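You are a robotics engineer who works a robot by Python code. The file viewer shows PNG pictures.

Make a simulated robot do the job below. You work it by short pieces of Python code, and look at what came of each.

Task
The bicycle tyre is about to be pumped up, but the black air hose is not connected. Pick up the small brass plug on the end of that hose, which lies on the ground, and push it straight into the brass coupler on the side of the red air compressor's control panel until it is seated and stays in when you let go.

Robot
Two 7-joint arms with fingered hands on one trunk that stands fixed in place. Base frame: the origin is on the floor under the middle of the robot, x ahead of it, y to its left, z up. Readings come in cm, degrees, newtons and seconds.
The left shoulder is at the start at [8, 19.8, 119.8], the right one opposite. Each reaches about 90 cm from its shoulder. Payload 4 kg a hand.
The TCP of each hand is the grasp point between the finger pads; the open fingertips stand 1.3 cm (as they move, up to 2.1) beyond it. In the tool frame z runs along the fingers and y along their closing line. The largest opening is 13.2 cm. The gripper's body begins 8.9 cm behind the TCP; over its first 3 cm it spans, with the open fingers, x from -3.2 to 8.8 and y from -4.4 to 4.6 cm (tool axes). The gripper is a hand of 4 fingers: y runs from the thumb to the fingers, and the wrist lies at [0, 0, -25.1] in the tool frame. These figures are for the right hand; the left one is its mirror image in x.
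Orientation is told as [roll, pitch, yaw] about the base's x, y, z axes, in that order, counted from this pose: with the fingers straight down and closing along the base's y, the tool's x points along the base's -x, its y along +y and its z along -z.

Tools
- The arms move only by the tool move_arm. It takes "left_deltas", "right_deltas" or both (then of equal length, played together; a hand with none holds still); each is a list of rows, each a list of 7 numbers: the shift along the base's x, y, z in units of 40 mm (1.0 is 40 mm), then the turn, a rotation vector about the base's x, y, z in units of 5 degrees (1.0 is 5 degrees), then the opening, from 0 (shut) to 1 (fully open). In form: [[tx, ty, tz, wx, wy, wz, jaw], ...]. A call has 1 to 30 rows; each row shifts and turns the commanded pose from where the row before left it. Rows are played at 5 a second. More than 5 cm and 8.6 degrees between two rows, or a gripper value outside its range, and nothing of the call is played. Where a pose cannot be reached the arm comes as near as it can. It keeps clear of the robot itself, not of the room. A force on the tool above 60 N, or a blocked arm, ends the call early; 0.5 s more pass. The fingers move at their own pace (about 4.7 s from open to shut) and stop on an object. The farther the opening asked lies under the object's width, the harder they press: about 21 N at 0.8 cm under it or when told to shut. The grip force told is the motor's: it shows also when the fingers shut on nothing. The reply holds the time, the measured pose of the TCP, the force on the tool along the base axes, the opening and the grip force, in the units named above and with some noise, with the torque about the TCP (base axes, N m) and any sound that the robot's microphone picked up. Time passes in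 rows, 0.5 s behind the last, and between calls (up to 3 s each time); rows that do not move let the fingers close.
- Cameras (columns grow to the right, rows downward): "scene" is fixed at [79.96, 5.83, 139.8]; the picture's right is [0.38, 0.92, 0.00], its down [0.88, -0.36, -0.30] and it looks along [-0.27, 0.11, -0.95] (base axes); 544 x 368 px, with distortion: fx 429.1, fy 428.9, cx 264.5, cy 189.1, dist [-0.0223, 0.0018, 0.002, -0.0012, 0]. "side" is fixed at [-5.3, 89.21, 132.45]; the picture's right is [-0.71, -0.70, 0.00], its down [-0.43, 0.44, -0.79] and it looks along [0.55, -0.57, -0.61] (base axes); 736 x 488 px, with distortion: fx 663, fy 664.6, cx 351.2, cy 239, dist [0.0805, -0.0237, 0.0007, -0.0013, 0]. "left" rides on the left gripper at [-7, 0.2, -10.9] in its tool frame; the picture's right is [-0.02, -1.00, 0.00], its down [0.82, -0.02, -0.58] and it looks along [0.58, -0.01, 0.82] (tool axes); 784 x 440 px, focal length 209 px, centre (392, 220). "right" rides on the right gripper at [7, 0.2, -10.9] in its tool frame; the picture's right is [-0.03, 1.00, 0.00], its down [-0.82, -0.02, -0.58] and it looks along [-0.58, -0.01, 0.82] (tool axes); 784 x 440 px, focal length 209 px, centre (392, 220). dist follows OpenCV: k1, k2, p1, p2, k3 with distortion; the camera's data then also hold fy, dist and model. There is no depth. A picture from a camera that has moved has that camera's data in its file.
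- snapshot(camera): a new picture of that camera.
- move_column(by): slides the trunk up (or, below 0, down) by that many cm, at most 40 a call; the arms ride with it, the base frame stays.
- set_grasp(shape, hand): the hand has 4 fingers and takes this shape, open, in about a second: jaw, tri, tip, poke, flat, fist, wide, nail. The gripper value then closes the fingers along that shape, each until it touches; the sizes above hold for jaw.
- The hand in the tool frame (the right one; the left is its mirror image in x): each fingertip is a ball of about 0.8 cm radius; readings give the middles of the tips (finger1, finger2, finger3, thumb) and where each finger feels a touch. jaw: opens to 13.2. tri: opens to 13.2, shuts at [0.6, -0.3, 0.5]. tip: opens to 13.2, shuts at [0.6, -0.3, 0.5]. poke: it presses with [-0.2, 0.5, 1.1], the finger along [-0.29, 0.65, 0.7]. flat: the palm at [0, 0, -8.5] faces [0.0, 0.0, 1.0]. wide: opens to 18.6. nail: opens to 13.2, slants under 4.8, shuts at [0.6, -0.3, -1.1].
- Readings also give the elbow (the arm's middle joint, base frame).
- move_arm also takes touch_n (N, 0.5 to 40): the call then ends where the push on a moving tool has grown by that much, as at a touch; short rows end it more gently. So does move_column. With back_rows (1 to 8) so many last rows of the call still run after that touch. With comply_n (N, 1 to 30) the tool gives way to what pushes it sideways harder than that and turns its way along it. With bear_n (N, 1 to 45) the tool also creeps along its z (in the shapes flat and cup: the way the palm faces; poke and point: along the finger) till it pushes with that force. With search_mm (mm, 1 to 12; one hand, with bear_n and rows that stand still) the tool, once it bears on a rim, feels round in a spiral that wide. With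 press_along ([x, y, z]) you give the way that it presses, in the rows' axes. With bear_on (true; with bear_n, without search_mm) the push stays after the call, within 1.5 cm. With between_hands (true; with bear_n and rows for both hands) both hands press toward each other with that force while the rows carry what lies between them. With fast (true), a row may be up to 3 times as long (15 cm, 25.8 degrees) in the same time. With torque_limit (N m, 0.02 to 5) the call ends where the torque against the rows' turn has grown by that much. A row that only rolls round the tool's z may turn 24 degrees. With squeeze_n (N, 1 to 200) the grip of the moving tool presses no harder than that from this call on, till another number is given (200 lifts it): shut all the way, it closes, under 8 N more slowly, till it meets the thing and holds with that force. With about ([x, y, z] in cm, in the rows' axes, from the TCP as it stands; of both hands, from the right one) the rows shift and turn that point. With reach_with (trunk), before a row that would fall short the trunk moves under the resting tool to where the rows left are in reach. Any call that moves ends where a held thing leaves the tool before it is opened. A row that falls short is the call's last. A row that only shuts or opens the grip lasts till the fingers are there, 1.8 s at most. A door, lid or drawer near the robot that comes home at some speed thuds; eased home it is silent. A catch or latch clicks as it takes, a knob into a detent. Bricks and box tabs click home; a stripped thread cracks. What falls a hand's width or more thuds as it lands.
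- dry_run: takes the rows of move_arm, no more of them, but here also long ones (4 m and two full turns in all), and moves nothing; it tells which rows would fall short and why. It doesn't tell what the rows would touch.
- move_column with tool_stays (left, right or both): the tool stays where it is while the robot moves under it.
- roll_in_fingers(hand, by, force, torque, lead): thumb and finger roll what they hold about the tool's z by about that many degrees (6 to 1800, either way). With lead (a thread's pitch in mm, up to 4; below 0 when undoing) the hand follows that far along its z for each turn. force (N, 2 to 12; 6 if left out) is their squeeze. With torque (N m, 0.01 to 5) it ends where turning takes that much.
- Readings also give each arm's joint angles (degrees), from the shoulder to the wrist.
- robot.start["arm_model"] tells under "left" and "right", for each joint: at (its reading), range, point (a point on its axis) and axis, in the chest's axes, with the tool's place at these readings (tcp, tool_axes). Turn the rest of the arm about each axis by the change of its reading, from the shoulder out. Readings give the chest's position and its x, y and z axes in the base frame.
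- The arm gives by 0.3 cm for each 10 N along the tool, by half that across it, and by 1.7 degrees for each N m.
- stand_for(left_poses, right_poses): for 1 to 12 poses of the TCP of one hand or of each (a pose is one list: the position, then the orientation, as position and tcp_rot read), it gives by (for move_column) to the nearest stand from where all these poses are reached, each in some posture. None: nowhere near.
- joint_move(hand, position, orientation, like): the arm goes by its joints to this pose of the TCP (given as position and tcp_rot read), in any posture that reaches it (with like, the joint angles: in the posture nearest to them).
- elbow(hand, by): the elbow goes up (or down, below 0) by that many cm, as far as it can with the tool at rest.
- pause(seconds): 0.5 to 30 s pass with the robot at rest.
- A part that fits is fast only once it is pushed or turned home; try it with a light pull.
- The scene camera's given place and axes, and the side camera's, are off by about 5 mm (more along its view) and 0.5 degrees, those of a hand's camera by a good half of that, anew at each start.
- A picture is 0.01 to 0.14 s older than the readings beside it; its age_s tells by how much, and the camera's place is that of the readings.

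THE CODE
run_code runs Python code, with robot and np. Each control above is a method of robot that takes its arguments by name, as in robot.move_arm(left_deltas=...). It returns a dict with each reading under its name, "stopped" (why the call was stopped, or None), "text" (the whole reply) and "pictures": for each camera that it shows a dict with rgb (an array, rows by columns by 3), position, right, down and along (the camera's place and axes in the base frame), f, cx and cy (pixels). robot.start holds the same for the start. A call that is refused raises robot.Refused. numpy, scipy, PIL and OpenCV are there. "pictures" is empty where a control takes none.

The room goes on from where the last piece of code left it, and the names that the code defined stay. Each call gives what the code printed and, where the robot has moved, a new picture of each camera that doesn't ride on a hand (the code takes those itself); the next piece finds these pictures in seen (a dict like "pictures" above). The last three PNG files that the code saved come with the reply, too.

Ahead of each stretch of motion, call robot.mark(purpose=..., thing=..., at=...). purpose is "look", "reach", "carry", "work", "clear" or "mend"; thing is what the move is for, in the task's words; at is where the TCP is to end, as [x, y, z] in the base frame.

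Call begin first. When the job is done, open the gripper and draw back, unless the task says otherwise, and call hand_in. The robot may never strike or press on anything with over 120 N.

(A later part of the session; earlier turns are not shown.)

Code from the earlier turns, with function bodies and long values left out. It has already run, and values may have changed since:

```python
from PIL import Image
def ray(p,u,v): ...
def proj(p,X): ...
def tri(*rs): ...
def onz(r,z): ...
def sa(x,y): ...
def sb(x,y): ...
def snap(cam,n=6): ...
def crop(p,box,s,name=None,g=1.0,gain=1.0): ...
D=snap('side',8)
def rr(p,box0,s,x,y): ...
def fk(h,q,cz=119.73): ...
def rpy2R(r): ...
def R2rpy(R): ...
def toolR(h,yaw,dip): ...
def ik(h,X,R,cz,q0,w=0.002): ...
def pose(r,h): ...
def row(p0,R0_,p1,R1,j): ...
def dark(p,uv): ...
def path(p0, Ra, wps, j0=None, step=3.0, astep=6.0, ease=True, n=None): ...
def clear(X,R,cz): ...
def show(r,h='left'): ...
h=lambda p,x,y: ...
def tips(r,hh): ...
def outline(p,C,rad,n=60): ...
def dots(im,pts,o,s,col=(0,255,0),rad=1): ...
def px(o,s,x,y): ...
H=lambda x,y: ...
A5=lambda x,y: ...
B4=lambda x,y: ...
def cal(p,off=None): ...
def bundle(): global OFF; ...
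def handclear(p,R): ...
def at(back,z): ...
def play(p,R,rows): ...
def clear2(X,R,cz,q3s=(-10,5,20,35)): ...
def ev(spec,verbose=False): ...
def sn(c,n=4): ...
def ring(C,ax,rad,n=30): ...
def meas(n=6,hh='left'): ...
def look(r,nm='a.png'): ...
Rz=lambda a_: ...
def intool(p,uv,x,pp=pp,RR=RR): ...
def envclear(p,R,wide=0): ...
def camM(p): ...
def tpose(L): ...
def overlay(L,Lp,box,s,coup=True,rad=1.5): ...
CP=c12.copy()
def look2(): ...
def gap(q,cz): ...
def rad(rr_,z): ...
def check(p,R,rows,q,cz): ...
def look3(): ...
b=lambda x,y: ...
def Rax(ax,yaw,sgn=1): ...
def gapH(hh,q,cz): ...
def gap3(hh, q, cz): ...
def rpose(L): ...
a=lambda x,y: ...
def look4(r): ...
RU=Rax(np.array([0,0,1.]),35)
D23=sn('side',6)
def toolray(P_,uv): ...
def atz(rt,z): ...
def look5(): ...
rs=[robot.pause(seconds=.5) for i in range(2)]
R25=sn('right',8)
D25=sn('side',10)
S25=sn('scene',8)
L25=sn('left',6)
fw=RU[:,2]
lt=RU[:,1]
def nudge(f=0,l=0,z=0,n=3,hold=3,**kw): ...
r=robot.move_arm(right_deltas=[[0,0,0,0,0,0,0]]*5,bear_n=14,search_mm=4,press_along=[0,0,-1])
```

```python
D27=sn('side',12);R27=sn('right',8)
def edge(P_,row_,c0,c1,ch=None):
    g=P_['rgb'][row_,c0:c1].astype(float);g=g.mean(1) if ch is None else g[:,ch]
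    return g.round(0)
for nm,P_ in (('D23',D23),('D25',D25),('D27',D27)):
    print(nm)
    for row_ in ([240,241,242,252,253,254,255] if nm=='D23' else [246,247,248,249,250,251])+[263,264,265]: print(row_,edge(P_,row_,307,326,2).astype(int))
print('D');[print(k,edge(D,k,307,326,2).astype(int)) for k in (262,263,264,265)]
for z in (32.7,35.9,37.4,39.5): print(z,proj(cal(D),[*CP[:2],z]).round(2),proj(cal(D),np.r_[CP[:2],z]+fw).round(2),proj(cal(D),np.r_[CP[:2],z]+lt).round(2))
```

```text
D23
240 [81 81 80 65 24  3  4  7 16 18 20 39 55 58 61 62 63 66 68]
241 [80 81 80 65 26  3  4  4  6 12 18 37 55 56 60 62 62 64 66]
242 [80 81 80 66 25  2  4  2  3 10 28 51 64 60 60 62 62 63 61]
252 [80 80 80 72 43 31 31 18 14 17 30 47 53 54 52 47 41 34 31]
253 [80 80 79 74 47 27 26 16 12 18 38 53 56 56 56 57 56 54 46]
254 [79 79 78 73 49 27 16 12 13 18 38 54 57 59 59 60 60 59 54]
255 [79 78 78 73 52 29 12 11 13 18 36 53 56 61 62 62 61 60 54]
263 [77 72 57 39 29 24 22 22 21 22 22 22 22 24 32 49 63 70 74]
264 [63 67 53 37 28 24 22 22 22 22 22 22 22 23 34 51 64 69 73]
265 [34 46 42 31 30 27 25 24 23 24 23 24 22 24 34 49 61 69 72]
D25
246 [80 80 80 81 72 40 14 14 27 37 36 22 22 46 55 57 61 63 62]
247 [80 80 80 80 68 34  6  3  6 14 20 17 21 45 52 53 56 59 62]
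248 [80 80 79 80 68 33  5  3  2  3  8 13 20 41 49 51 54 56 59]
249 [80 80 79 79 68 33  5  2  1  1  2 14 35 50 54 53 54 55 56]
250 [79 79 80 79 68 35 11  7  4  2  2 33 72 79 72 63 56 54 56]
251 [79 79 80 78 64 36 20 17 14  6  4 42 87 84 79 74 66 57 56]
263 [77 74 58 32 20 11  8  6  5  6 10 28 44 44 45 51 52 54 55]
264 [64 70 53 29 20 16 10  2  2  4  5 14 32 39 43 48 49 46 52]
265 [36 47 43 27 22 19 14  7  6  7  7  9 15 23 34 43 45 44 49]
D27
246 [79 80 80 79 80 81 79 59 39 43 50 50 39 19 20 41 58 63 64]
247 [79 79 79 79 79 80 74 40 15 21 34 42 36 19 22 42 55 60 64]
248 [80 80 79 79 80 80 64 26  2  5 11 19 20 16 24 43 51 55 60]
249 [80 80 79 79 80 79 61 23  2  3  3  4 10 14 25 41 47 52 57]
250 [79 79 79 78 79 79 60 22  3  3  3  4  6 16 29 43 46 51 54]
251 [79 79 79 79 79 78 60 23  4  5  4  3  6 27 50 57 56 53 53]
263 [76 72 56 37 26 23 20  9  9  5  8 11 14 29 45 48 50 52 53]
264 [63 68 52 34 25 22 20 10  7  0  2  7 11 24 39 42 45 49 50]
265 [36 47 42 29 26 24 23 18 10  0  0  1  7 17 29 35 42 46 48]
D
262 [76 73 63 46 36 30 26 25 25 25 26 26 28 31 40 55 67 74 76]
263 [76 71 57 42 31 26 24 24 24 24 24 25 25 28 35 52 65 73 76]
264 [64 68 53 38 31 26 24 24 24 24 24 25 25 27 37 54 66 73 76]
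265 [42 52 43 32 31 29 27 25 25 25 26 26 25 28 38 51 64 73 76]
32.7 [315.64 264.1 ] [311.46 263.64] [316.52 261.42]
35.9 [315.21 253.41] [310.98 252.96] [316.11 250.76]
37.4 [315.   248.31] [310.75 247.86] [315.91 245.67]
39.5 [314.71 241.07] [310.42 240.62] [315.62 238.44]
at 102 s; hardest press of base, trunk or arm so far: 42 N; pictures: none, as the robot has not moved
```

```python
d=(.40*fw+.385*lt)/4
r=robot.move_arm(right_deltas=[[0,0,.15/4,0,0,0,0]]+[[*map(float,d/3),0,0,0,0]]*3+[[0,0,0,0,0,0,0]]*3);show(r,'right')
def cross(g,c0,lev,down):
    for i in range(len(g)-1):
        if (g[i]>=lev>g[i+1]) if down else (g[i]<lev<=g[i+1]): return c0+i+(lev-g[i])/(g[i+1]-g[i])
def sideoff():
    P_=sn('side',10)
    for row_ in range(245,260):
        g=P_['rgb'][row_,307:326,2];l=cross(g,307,41,True);rt=cross(g,307,41,False)
        if g.min()<6: print(row_,np.round([l,rt,(l+rt)/2],2),g.max().round(),end=' | ')
    print();return P_
D28=sideoff();R28=look5()
def rows_(P_,rs):
    for row_ in rs:
        g=P_['rgb'][row_,368:420];print(row_,'B',g[:,2].round().astype(int),'\n    R',g[:,0].round().astype(int))
crop(sn('right',8),(367,235,417,295),18,'b.png',g=.7,gain=1.4);
```

```text
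{'stopped': None, 'time_s': 103.0, 'position': [84.3, 9.0, 39.23], 'tcp_rot': [-134.5, 88.0, 80.2], 'contact_force': [-1.1, -0.1, -0.2], 'mean force': [-0.39, -0.33, -0.82], 'ft_torque': [-0.02, 0.06, -0.01], 'width': 0.47, 'grasp_force': 20.7, 'shape': 'jaw', 'fingertips': [[1.74, 1.4, 0.56], [-1.86, 1.35, 0.5], [-1.87, -1.09, 0.55], [1.91, -0.92, 0.61]], 'touch': [None, [-1.9, 0.89, 0.45], [-1.79, -0.76, 0.42], None], 'joint angles': [-14.5, 41.9, 11.8, 37.1, 98.3, -23.6, 5.3], 'elbow': [34.06, -13.06, 41.86], "right joints allow a turn about the tool's z of": [190.0, -180.0], 'chest position': [0.23, 0.01, 61.45]}
   right joints allow a turn about the tool's z of: [190.0, -180.0]
   trunk travel left (down, up): [-2.4, 81.6]
   hardest press of base, trunk or arm so far: 42 N
   stops so far: 2
247 [312.13 320.3  316.22] 81.0 | 248 [312.14 320.49 316.32] 81.0 | 249 [312.1  319.23 315.67] 81.0 | 250 [312.13 318.23 315.18] 81.0 | 
tcp [84.33  9.07 38.99] end [84.85  9.26 33.71] rel [ 0.85  0.09 -0.05]
at 103 s; hardest press of base, trunk or arm so far: 42 N; pictures: scene, side, a.png, b.png
```

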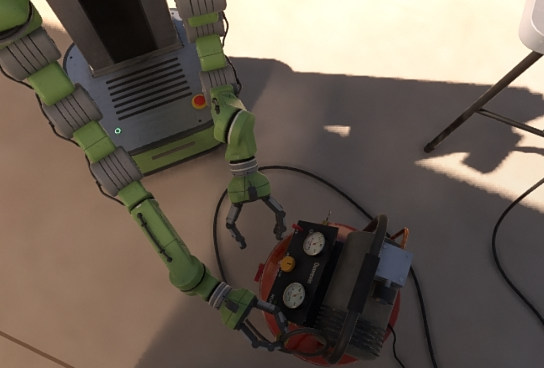

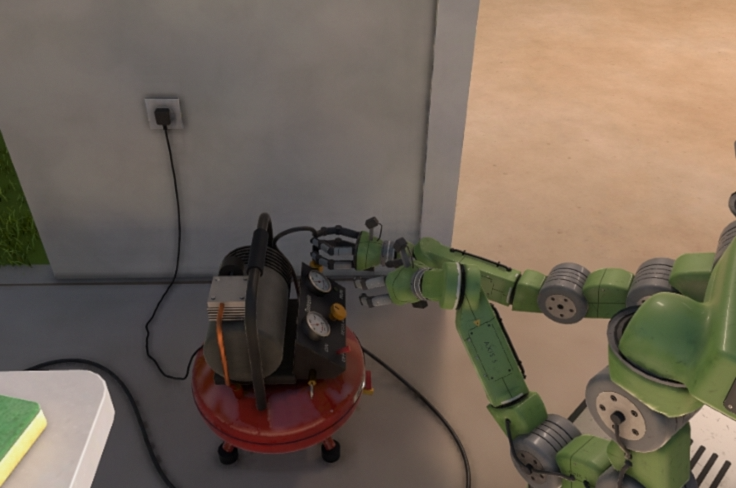

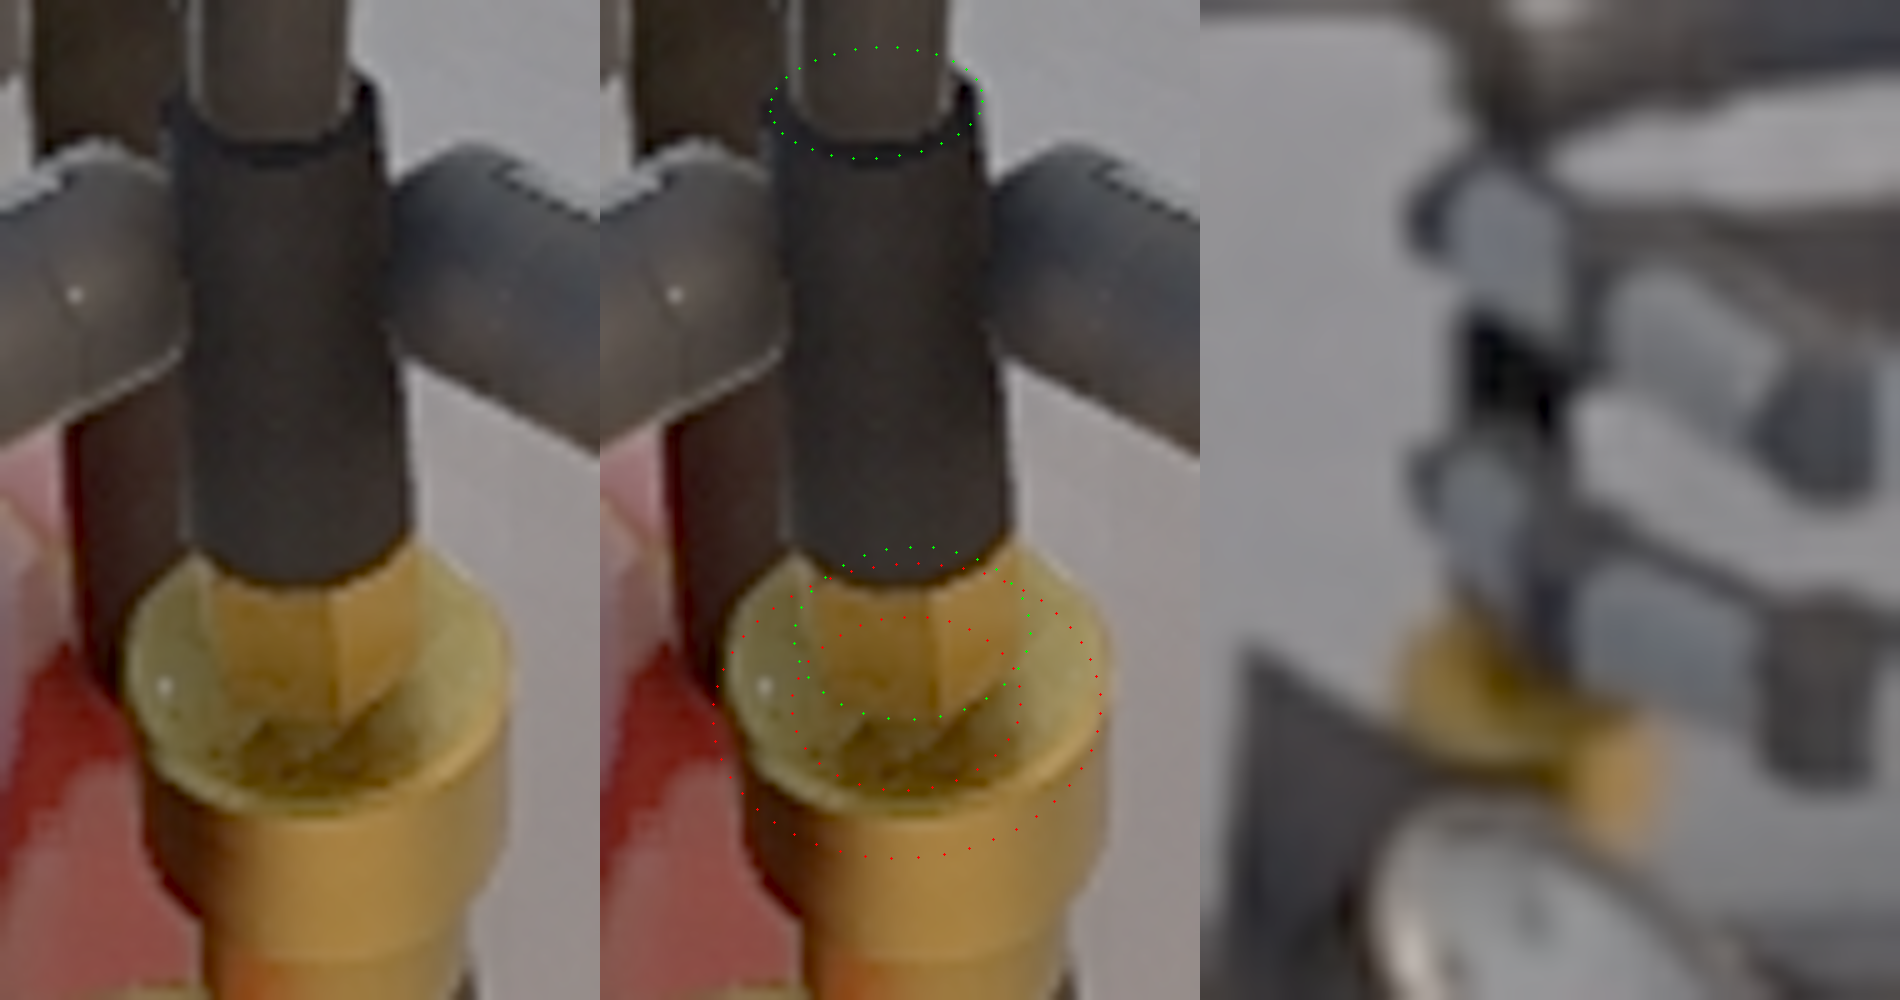

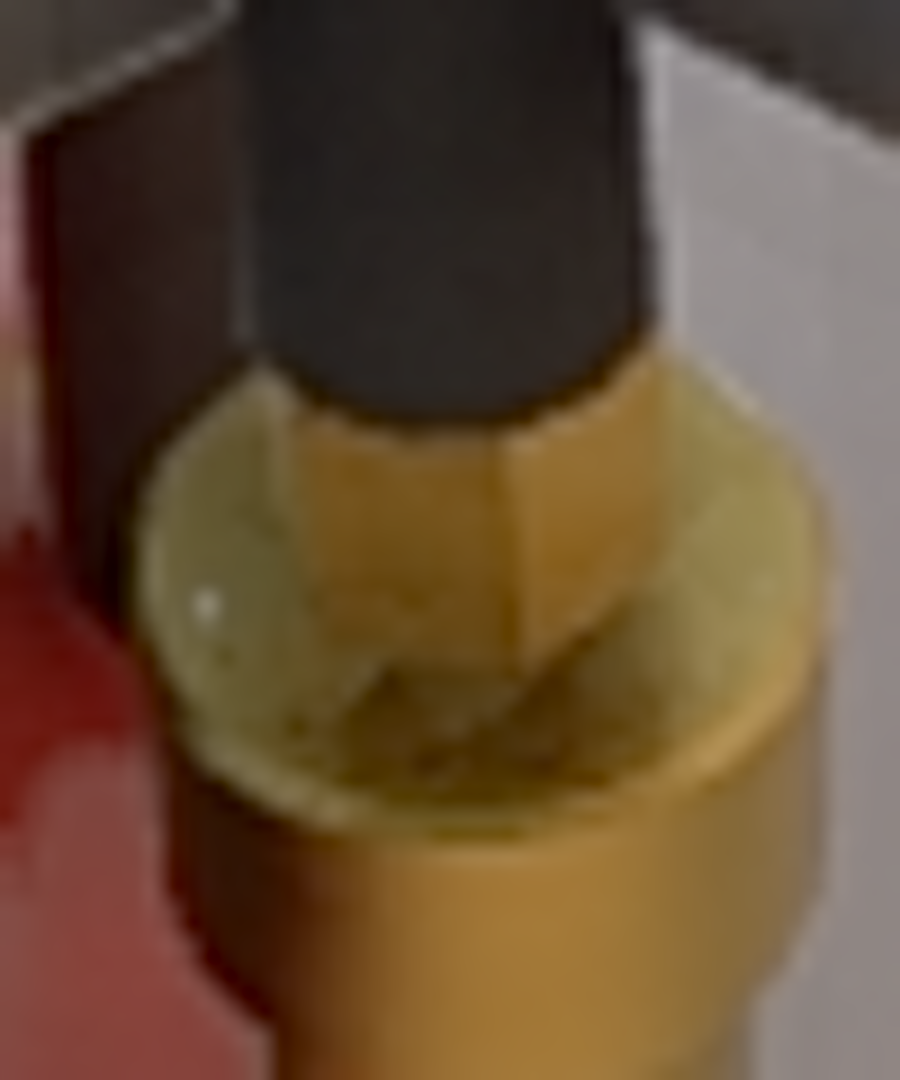

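```python
d=(.03*fw+.06*lt)/4
r=robot.move_arm(right_deltas=[[*map(float,d),0,0,0,0]]+[[0,0,0,0,0,0,0]]*9,bear_n=16,press_along=[0,0,-1]);show(r,'right')
D29=sideoff();R29=look5()
```

```text
{'stopped': None, 'time_s': 105.2, 'position': [84.42, 8.81, 38.99], 'tcp_rot': [-149.0, 87.4, 65.9], 'contact_force': [-7.3, -0.8, 15.8], 'mean force': [-4.74, -0.98, 13.48], 'ft_torque': [0.05, 0.11, 0.05], 'width': 0.47, 'grasp_force': 20.8, 'shape': 'jaw', 'fingertips': [[1.74, 1.4, 0.56], [-1.86, 1.29, 0.44], [-1.81, -1.22, 0.5], [1.91, -0.92, 0.61]], 'touch': [None, [-1.95, 0.92, 0.5], [-1.91, -0.63, 0.43], None], 'joint angles': [-14.4, 44.6, 6.9, 38.0, 103.7, -24.0, 0.0], 'elbow': [34.51, -12.97, 41.73], "right joints allow a turn about the tool's z of": [200.0, -170.0], 'chest position': [0.07, 0.05, 61.45]}
   right joints allow a turn about the tool's z of: [200.0, -170.0]
   trunk travel left (down, up): [-2.4, 81.6]
   heard: snap
   hardest press of base, trunk or arm so far: 42 N
   stops so far: 2
247 [312.04 320.31 316.17] 82.0 | 248 [312.04 320.38 316.21] 82.0 | 249 [312.02 319.58 315.8 ] 80.0 | 250 [312.06 318.28 315.17] 80.0 | 251 [312.02 318.12 315.07] 84.0 | 252 [311.13 318.22 314.67] 81.0 | 
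tcp [84.42  9.05 38.86] end [85.01  9.28 33.58] rel [0.72 0.16 0.09]
at 105 s; hardest press of base, trunk or arm so far: 42 N; pictures: scene, side, a.png
```

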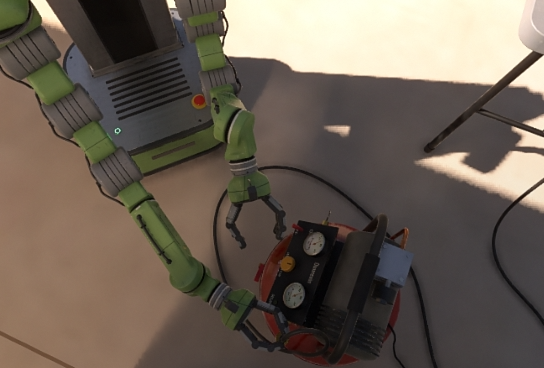

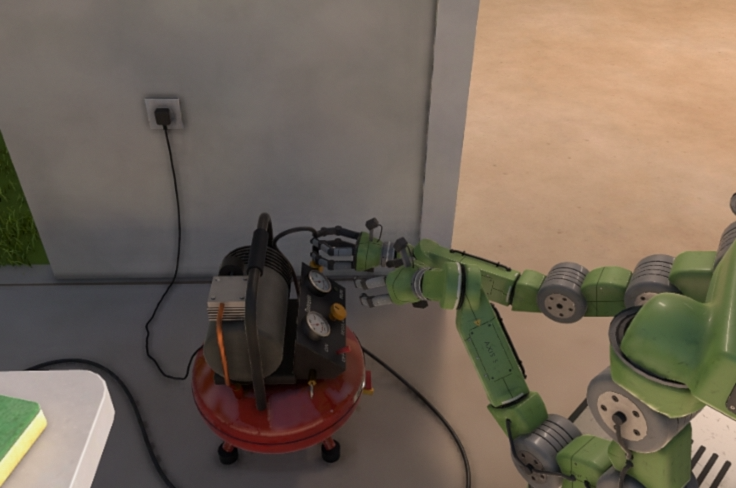

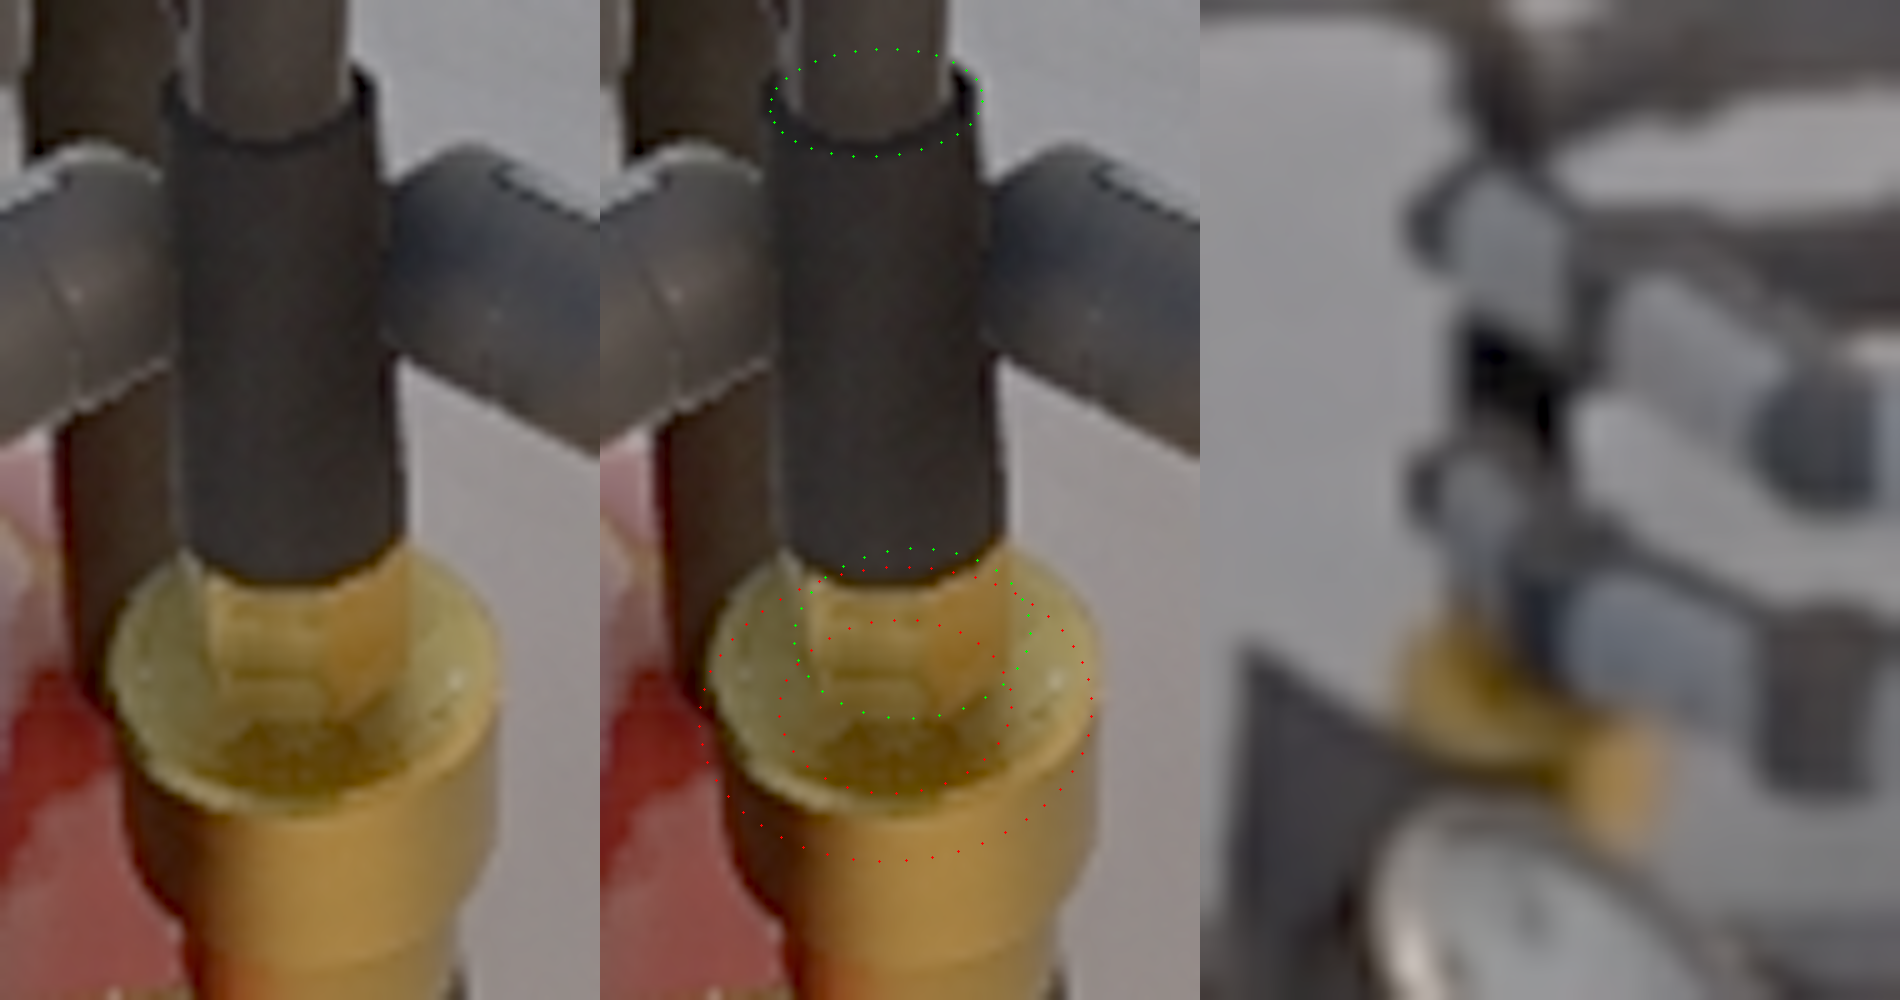

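```python
robot.mark(purpose='work',thing='brass plug, light pull to check it holds',at=[84.4,9.0,39.1])
r=nudge(z=.35,n=3,hold=3)
```

```text
{'stopped': None, 'time_s': 106.5, 'position': [84.42, 8.81, 39.0], 'tcp_rot': [-147.8, 87.5, 67.3], 'contact_force': [-5.9, -1.7, 14.4], 'mean force': [-5.14, -1.48, 13.42], 'ft_torque': [0.02, 0.08, 0.02], 'width': 0.47, 'grasp_force': 21.0, 'shape': 'jaw', 'fingertips': [[1.74, 1.4, 0.56], [-1.86, 1.29, 0.44], [-1.81, -1.22, 0.5], [1.91, -0.92, 0.61]], 'touch': [None, [-1.94, 0.87, 0.49], [-1.94, -0.64, 0.51], None], 'joint angles': [-14.4, 44.3, 7.4, 38.0, 102.9, -23.9, 0.9], 'elbow': [34.51, -12.97, 41.73], "right joints allow a turn about the tool's z of": [200.0, -170.0], 'chest position': [0.09, 0.06, 61.45]}
   right joints allow a turn about the tool's z of: [200.0, -170.0]
   trunk travel left (down, up): [-2.4, 81.6]
   hardest press of base, trunk or arm so far: 42 N
   stops so far: 2
at 107 s; hardest press of base, trunk or arm so far: 42 N; pictures: scene, side
```

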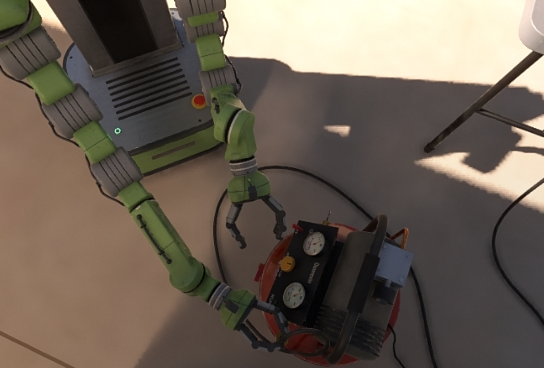

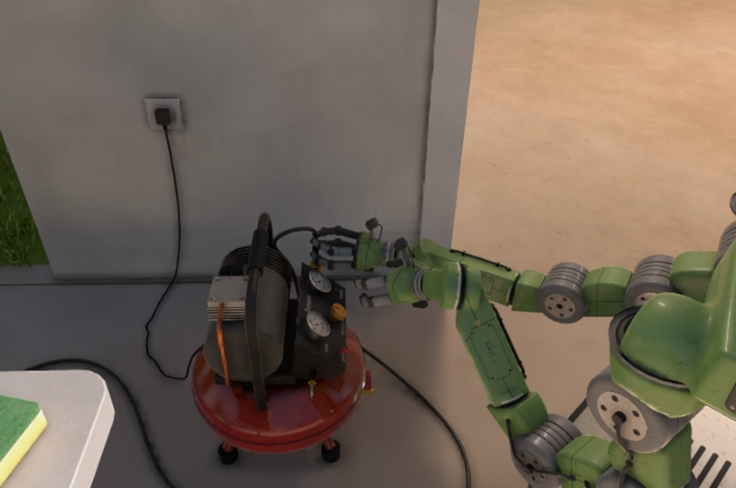

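```python
for i in range(6):
    fz=r['right_mean force'][2]
    if fz<-3.8 or r['right_position'][2]>39.5: break
    r=nudge(z=float(np.clip((fz+5)/16,.2,.9)),n=3,hold=2)
D30=sideoff();R30=look5()
```

```text
{'stopped': None, 'time_s': 107.6, 'position': [84.36, 8.88, 38.97], 'tcp_rot': [-135.7, 88.0, 79.1], 'contact_force': [-0.1, 0.8, 2.3], 'mean force': [0.07, 0.65, 2.35], 'ft_torque': [0.0, 0.03, 0.02], 'width': 0.47, 'grasp_force': 20.6, 'shape': 'jaw', 'fingertips': [[1.74, 1.4, 0.56], [-1.86, 1.29, 0.44], [-1.81, -1.22, 0.5], [1.91, -0.92, 0.61]], 'touch': [None, [-1.92, 0.97, 0.58], [-1.84, -0.67, 0.52], None], 'joint angles': [-14.4, 42.7, 10.3, 37.5, 99.3, -23.7, 4.5], 'elbow': [34.13, -13.09, 41.69], "right joints allow a turn about the tool's z of": [200.0, -180.0], 'chest position': [0.16, 0.06, 61.48]}
   right joints allow a turn about the tool's z of: [200.0, -180.0]
   trunk travel left (down, up): [-2.4, 81.6]
   hardest press of base, trunk or arm so far: 42 N
   stops so far: 2
{'stopped': None, 'time_s': 108.7, 'position': [84.39, 8.9, 39.0], 'tcp_rot': [-128.1, 88.0, 86.8], 'contact_force': [-2.1, -1.6, -4.0], 'mean force': [-2.45, -0.65, -2.57], 'ft_torque': [-0.04, 0.03, 0.02], 'width': 0.47, 'grasp_force': 21.1, 'shape': 'jaw', 'fingertips': [[1.74, 1.4, 0.56], [-1.86, 1.29, 0.44], [-1.81, -1.22, 0.5], [1.91, -0.92, 0.61]], 'touch': [None, [-1.87, 0.94, 0.51], [-1.85, -0.72, 0.44], None], 'joint angles': [-14.4, 42.4, 11.2, 37.1, 98.1, -23.7, 5.7], 'elbow': [34.03, -12.81, 42.18], "right joints allow a turn about the tool's z of": [190.0, -180.0], 'chest position': [0.19, 0.05, 61.48]}
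   right joints allow a turn about the tool's z of: [190.0, -180.0]
   trunk travel left (down, up): [-2.4, 81.6]
   hardest press of base, trunk or arm so far: 42 N
   stops so far: 2
{'stopped': None, 'time_s': 109.8, 'position': [84.52, 8.89, 39.13], 'tcp_rot': [-125.7, 88.2, 89.2], 'contact_force': [-2.3, -1.5, -8.5], 'mean force': [-2.03, -1.18, -9.01], 'ft_torque': [0.0, 0.08, 0.02], 'width': 0.47, 'grasp_force': 20.6, 'shape': 'jaw', 'fingertips': [[1.74, 1.4, 0.56], [-1.86, 1.29, 0.44], [-1.81, -1.22, 0.5], [1.91, -0.92, 0.61]], 'touch': [None, [-1.89, 0.87, 0.52], [-1.78, -0.69, 0.49], None], 'joint angles': [-14.4, 41.9, 12.1, 36.9, 97.1, -23.7, 6.6], 'elbow': [34.03, -12.81, 42.18], "right joints allow a turn about the tool's z of": [190.0, -180.0], 'chest position': [0.21, -0.04, 61.49]}
   right joints allow a turn about the tool's z of: [190.0, -180.0]
   trunk travel left (down, up): [-2.4, 81.6]
   hardest press of base, trunk or arm so far: 42 N
   stops so far: 2
247 [312.02 320.07 316.04] 80.0 | 248 [312.01 320.19 316.1 ] 80.0 | 249 [312.02 318.97 315.49] 80.0 | 250 [312.02 318.21 315.12] 86.0 | 251 [311.82 318.14 314.98] 86.0 | 
tcp [84.5   9.07 38.98] end [85.    9.25 33.69] rel [0.83 0.18 0.07]
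at 110 s; hardest press of base, trunk or arm so far: 42 N; pictures: scene, side, a.png
```

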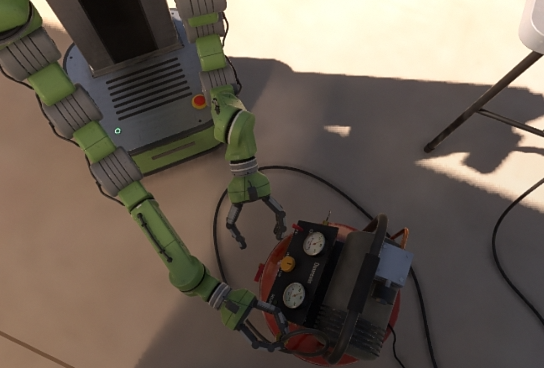

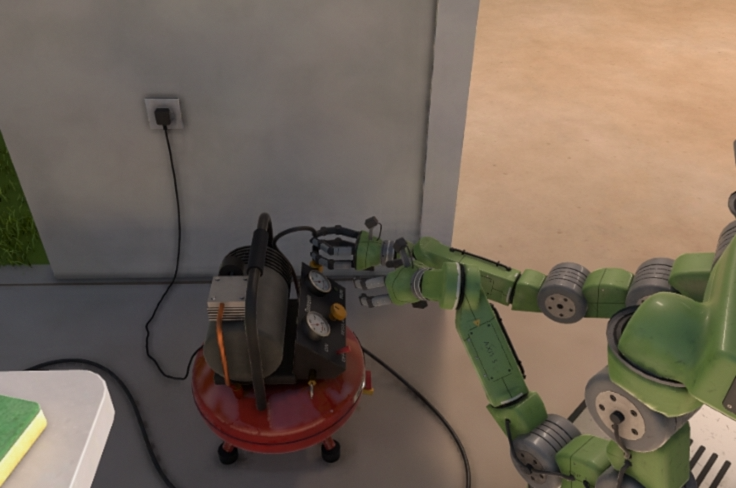

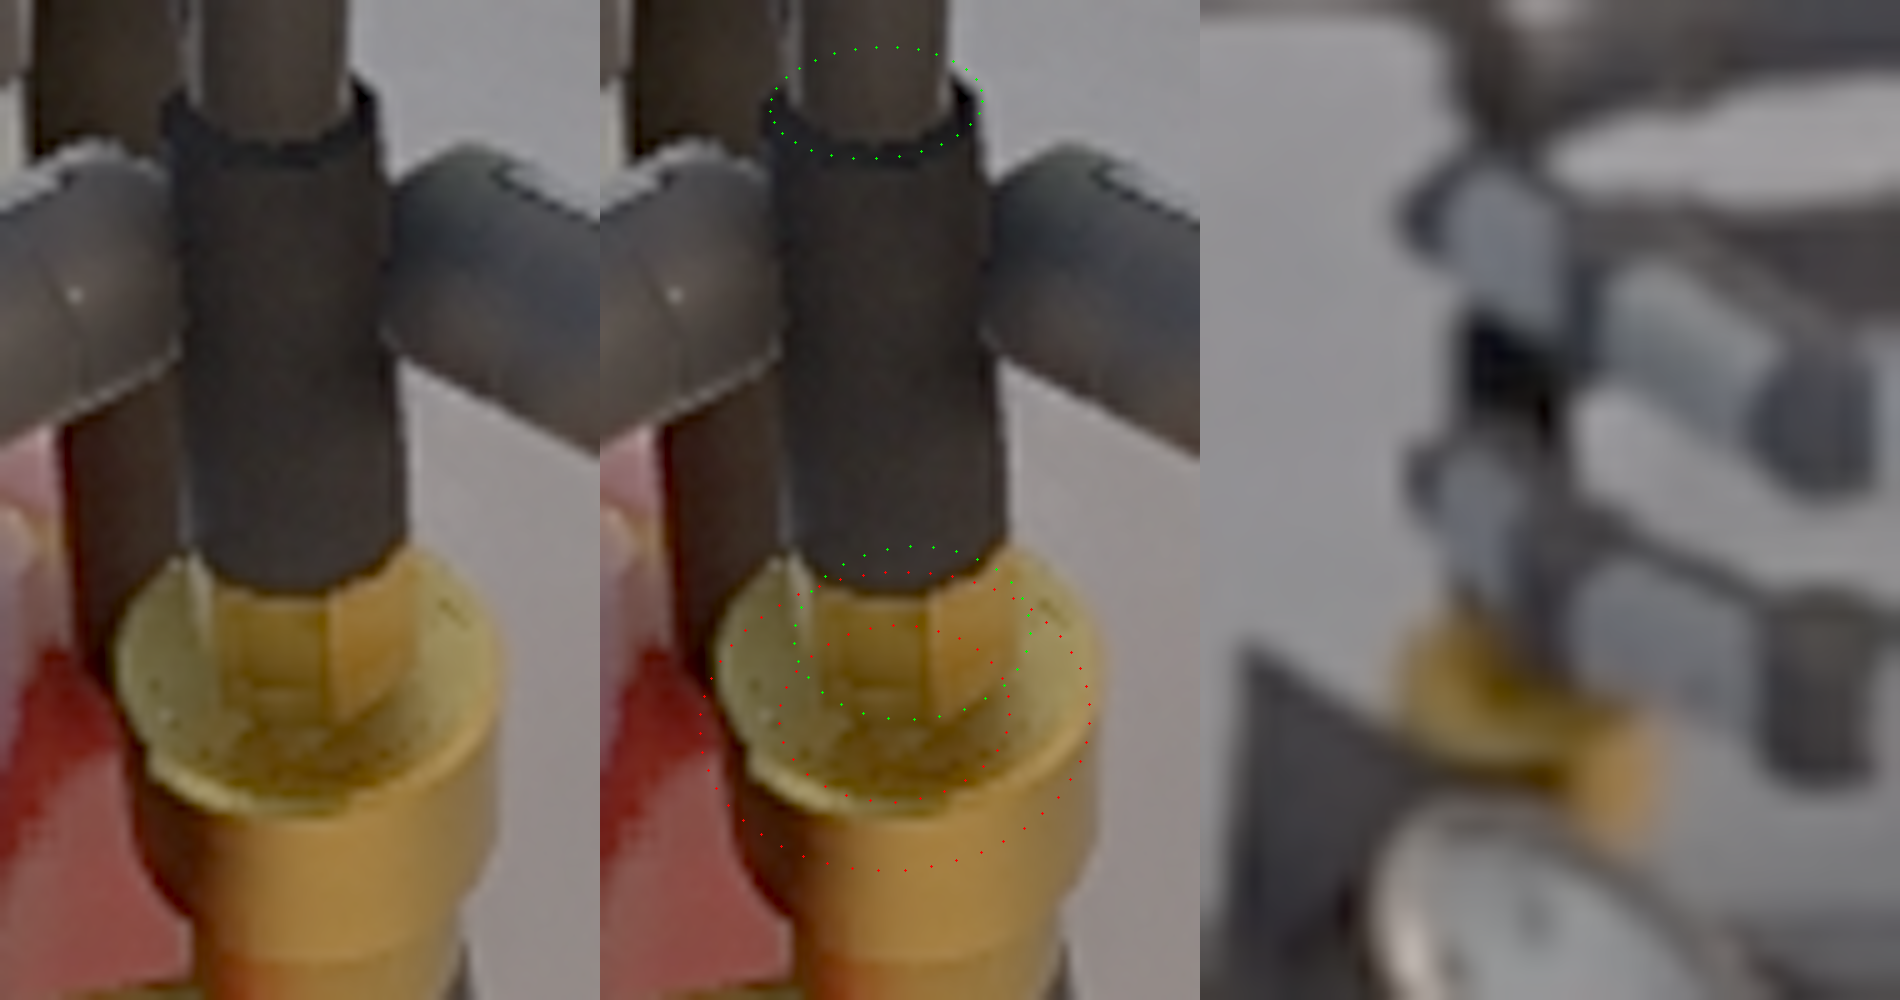

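```python
pr,Rr=pose(r,'right')
T=pr-14*fw+1.5*lt+[0,0,3]
rows=[[0,0,-.25/4,0,0,0,0],[0,0,0,0,0,0,0],[0,0,0,0,0,0,.32]]+path(pr,Rr,[(pr-4*fw+[0,0,.3],Rr,.32),(T,Rr,.32)],step=1.3)
q=np.array(r['right_joint angles']);g=[]
for p,R_ in play(pr,Rr,rows): q,e=ik('right',p,R_,61.4,q);q2,e=ik('right',p,R_,61.4,q+[0,8,-18,8,0,0,0]);g.append(gap3('right',q2,61.4))
d=robot.dry_run(right_deltas=rows)['text'];print(g,d)
if d.startswith('every') and min(g)>6.5:
    robot.mark(purpose='clear',thing='brass plug',at=list(T))
    r=robot.move_arm(right_deltas=rows);show(r,'right')
    R31=sn('right');L31=sn('left');D31=sn('side');S31=sn('scene')
    crop(R31,(0,0,784,440),2,'a.png',g=.7,gain=1.3);crop(L31,(0,0,784,440),2,'b.png',g=.7,gain=1.3)
    Image.fromarray(np.hstack([crop(D,(180,200,400,470),4,g=.7,gain=1.3),crop(D31,(180,200,400,470),4,g=.7,gain=1.3)])).save('c.png')
```

```text
[17.3, 17.3, 17.3, 16.6, 15.7, 14.7, 13.6, 12.3, 11.1, 10.1, 9.2, 8.6, 8.3, 8.0, 7.9, 7.8] every row is in reach
right fingertips at the last pose, as now bent (base frame): [[75.0, -1.2, 44.1], [74.9, -1.1, 40.5], [73.5, 1.0, 40.5], [73.7, 0.7, 44.2]]
{'stopped': None, 'time_s': 114.1, 'position': [73.67, -0.29, 42.35], 'tcp_rot': [-135.1, 88.0, 79.7], 'contact_force': [-0.3, 0.1, -0.2], 'ft_torque': [-0.01, -0.03, 0.01], 'width': 4.34, 'grasp_force': 0.0, 'shape': 'jaw', 'fingertips': [[1.74, 2.87, 0.43], [-1.83, 2.91, 0.53], [-1.8, -2.91, 0.47], [1.91, -2.9, 0.42]], 'joint angles': [-6.4, -1.1, 52.0, 55.0, 75.0, -36.6, 39.6], 'elbow': [23.03, -18.44, 36.86], "right joints allow a turn about the tool's z of": [170.0, -230.0], 'chest position': [0.15, -0.08, 61.5]}
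   right joints allow a turn about the tool's z of: [170.0, -230.0]
   trunk travel left (down, up): [-2.4, 81.6]
   hardest press of base, trunk or arm so far: 42 N
   stops so far: 2
at 114 s; hardest press of base, trunk or arm so far: 42 N; pictures: scene, side, a.png, b.png, c.png
```

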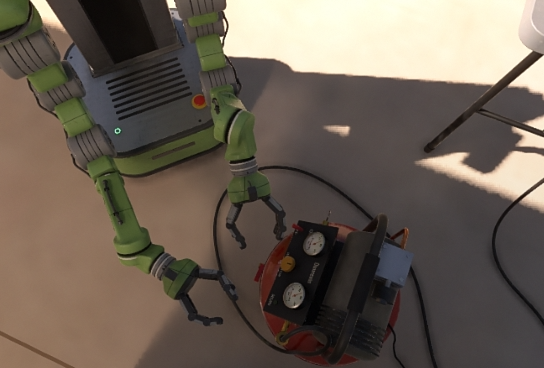

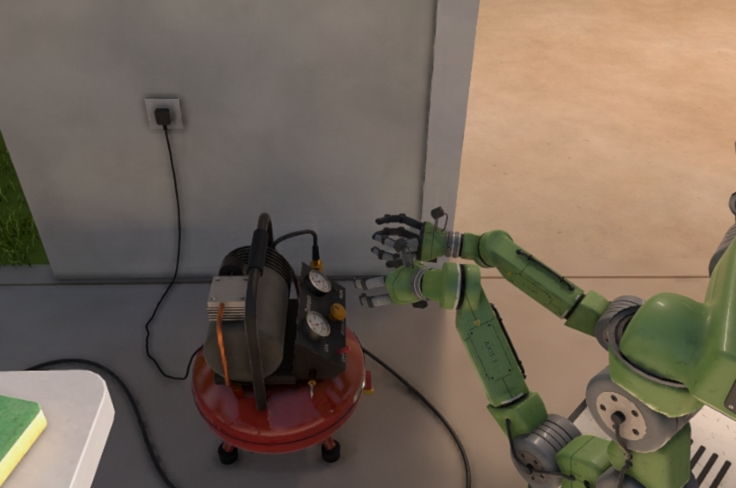

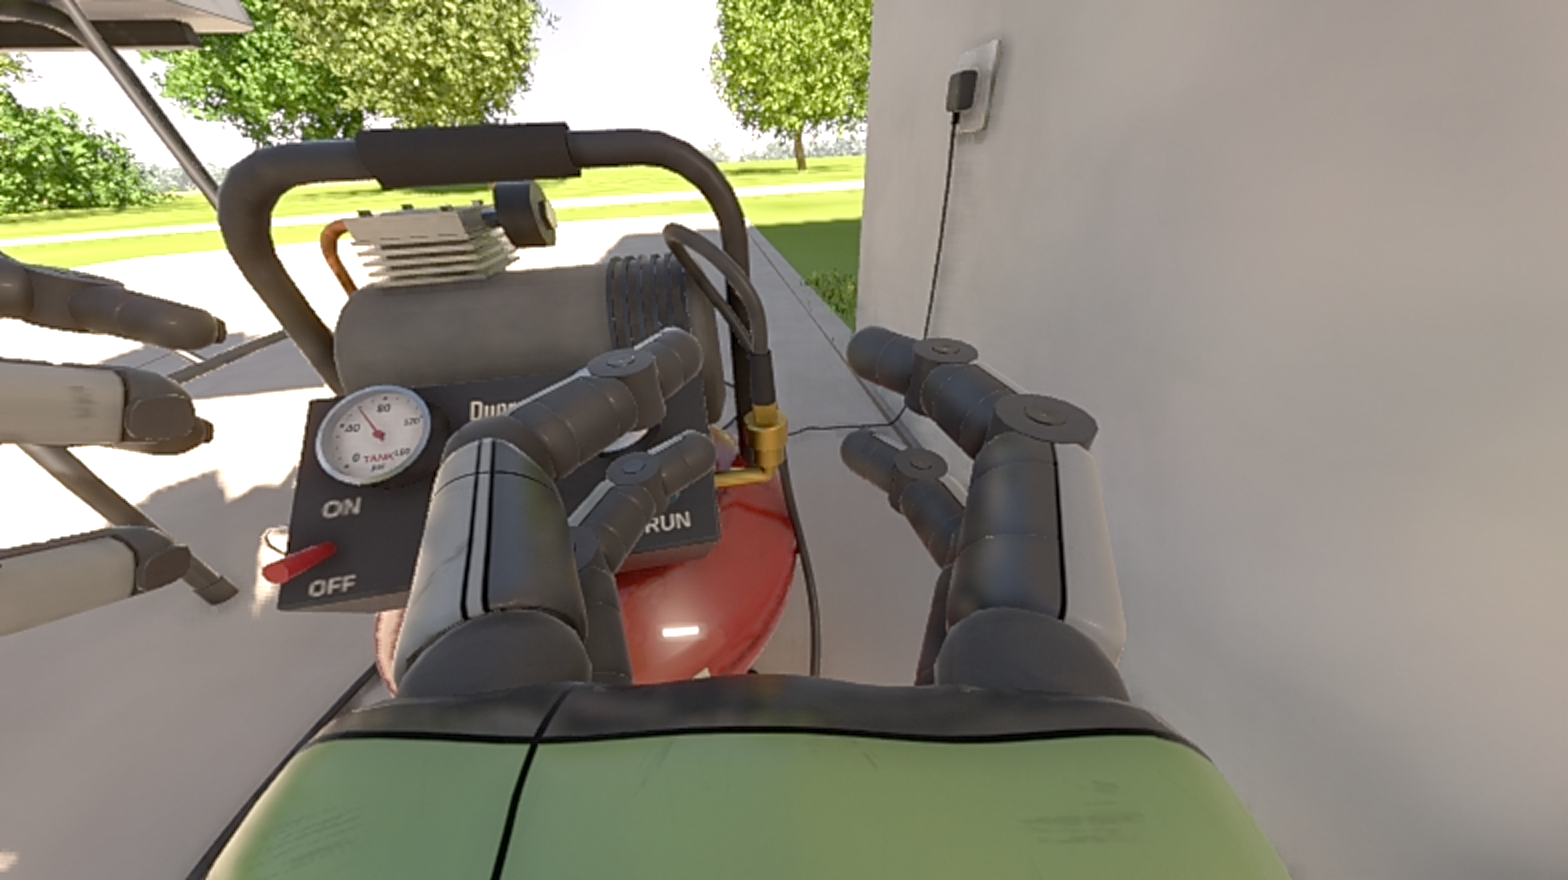

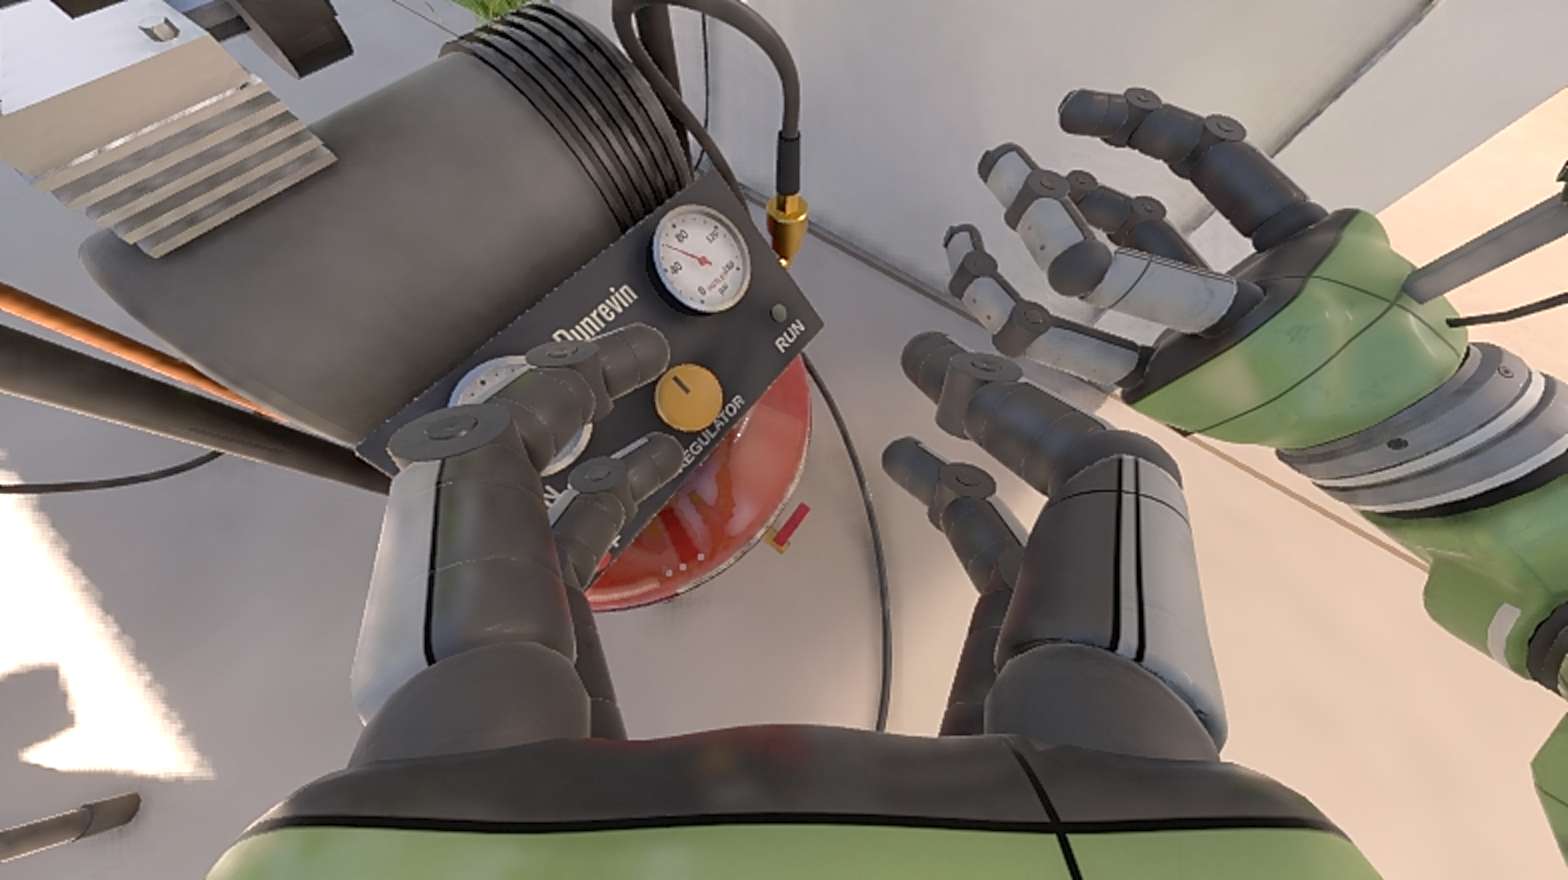

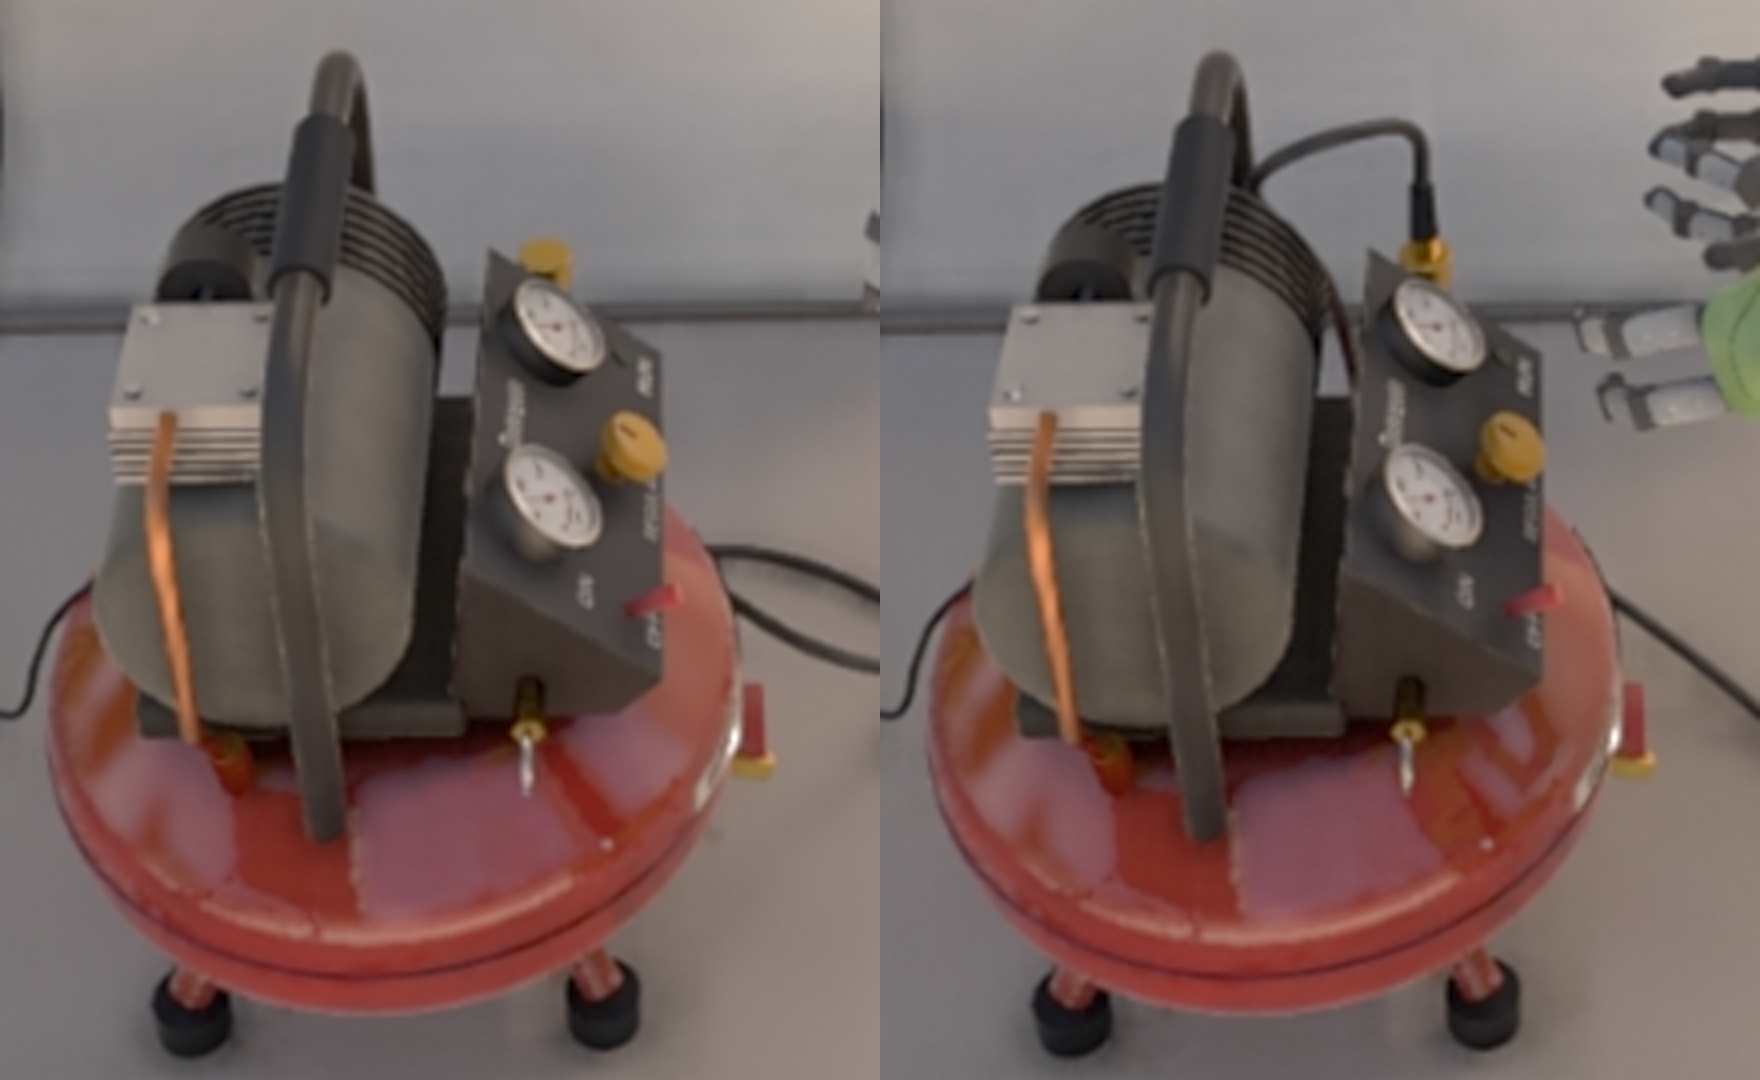

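Request:
hand_in()

```text
Handed in.
```

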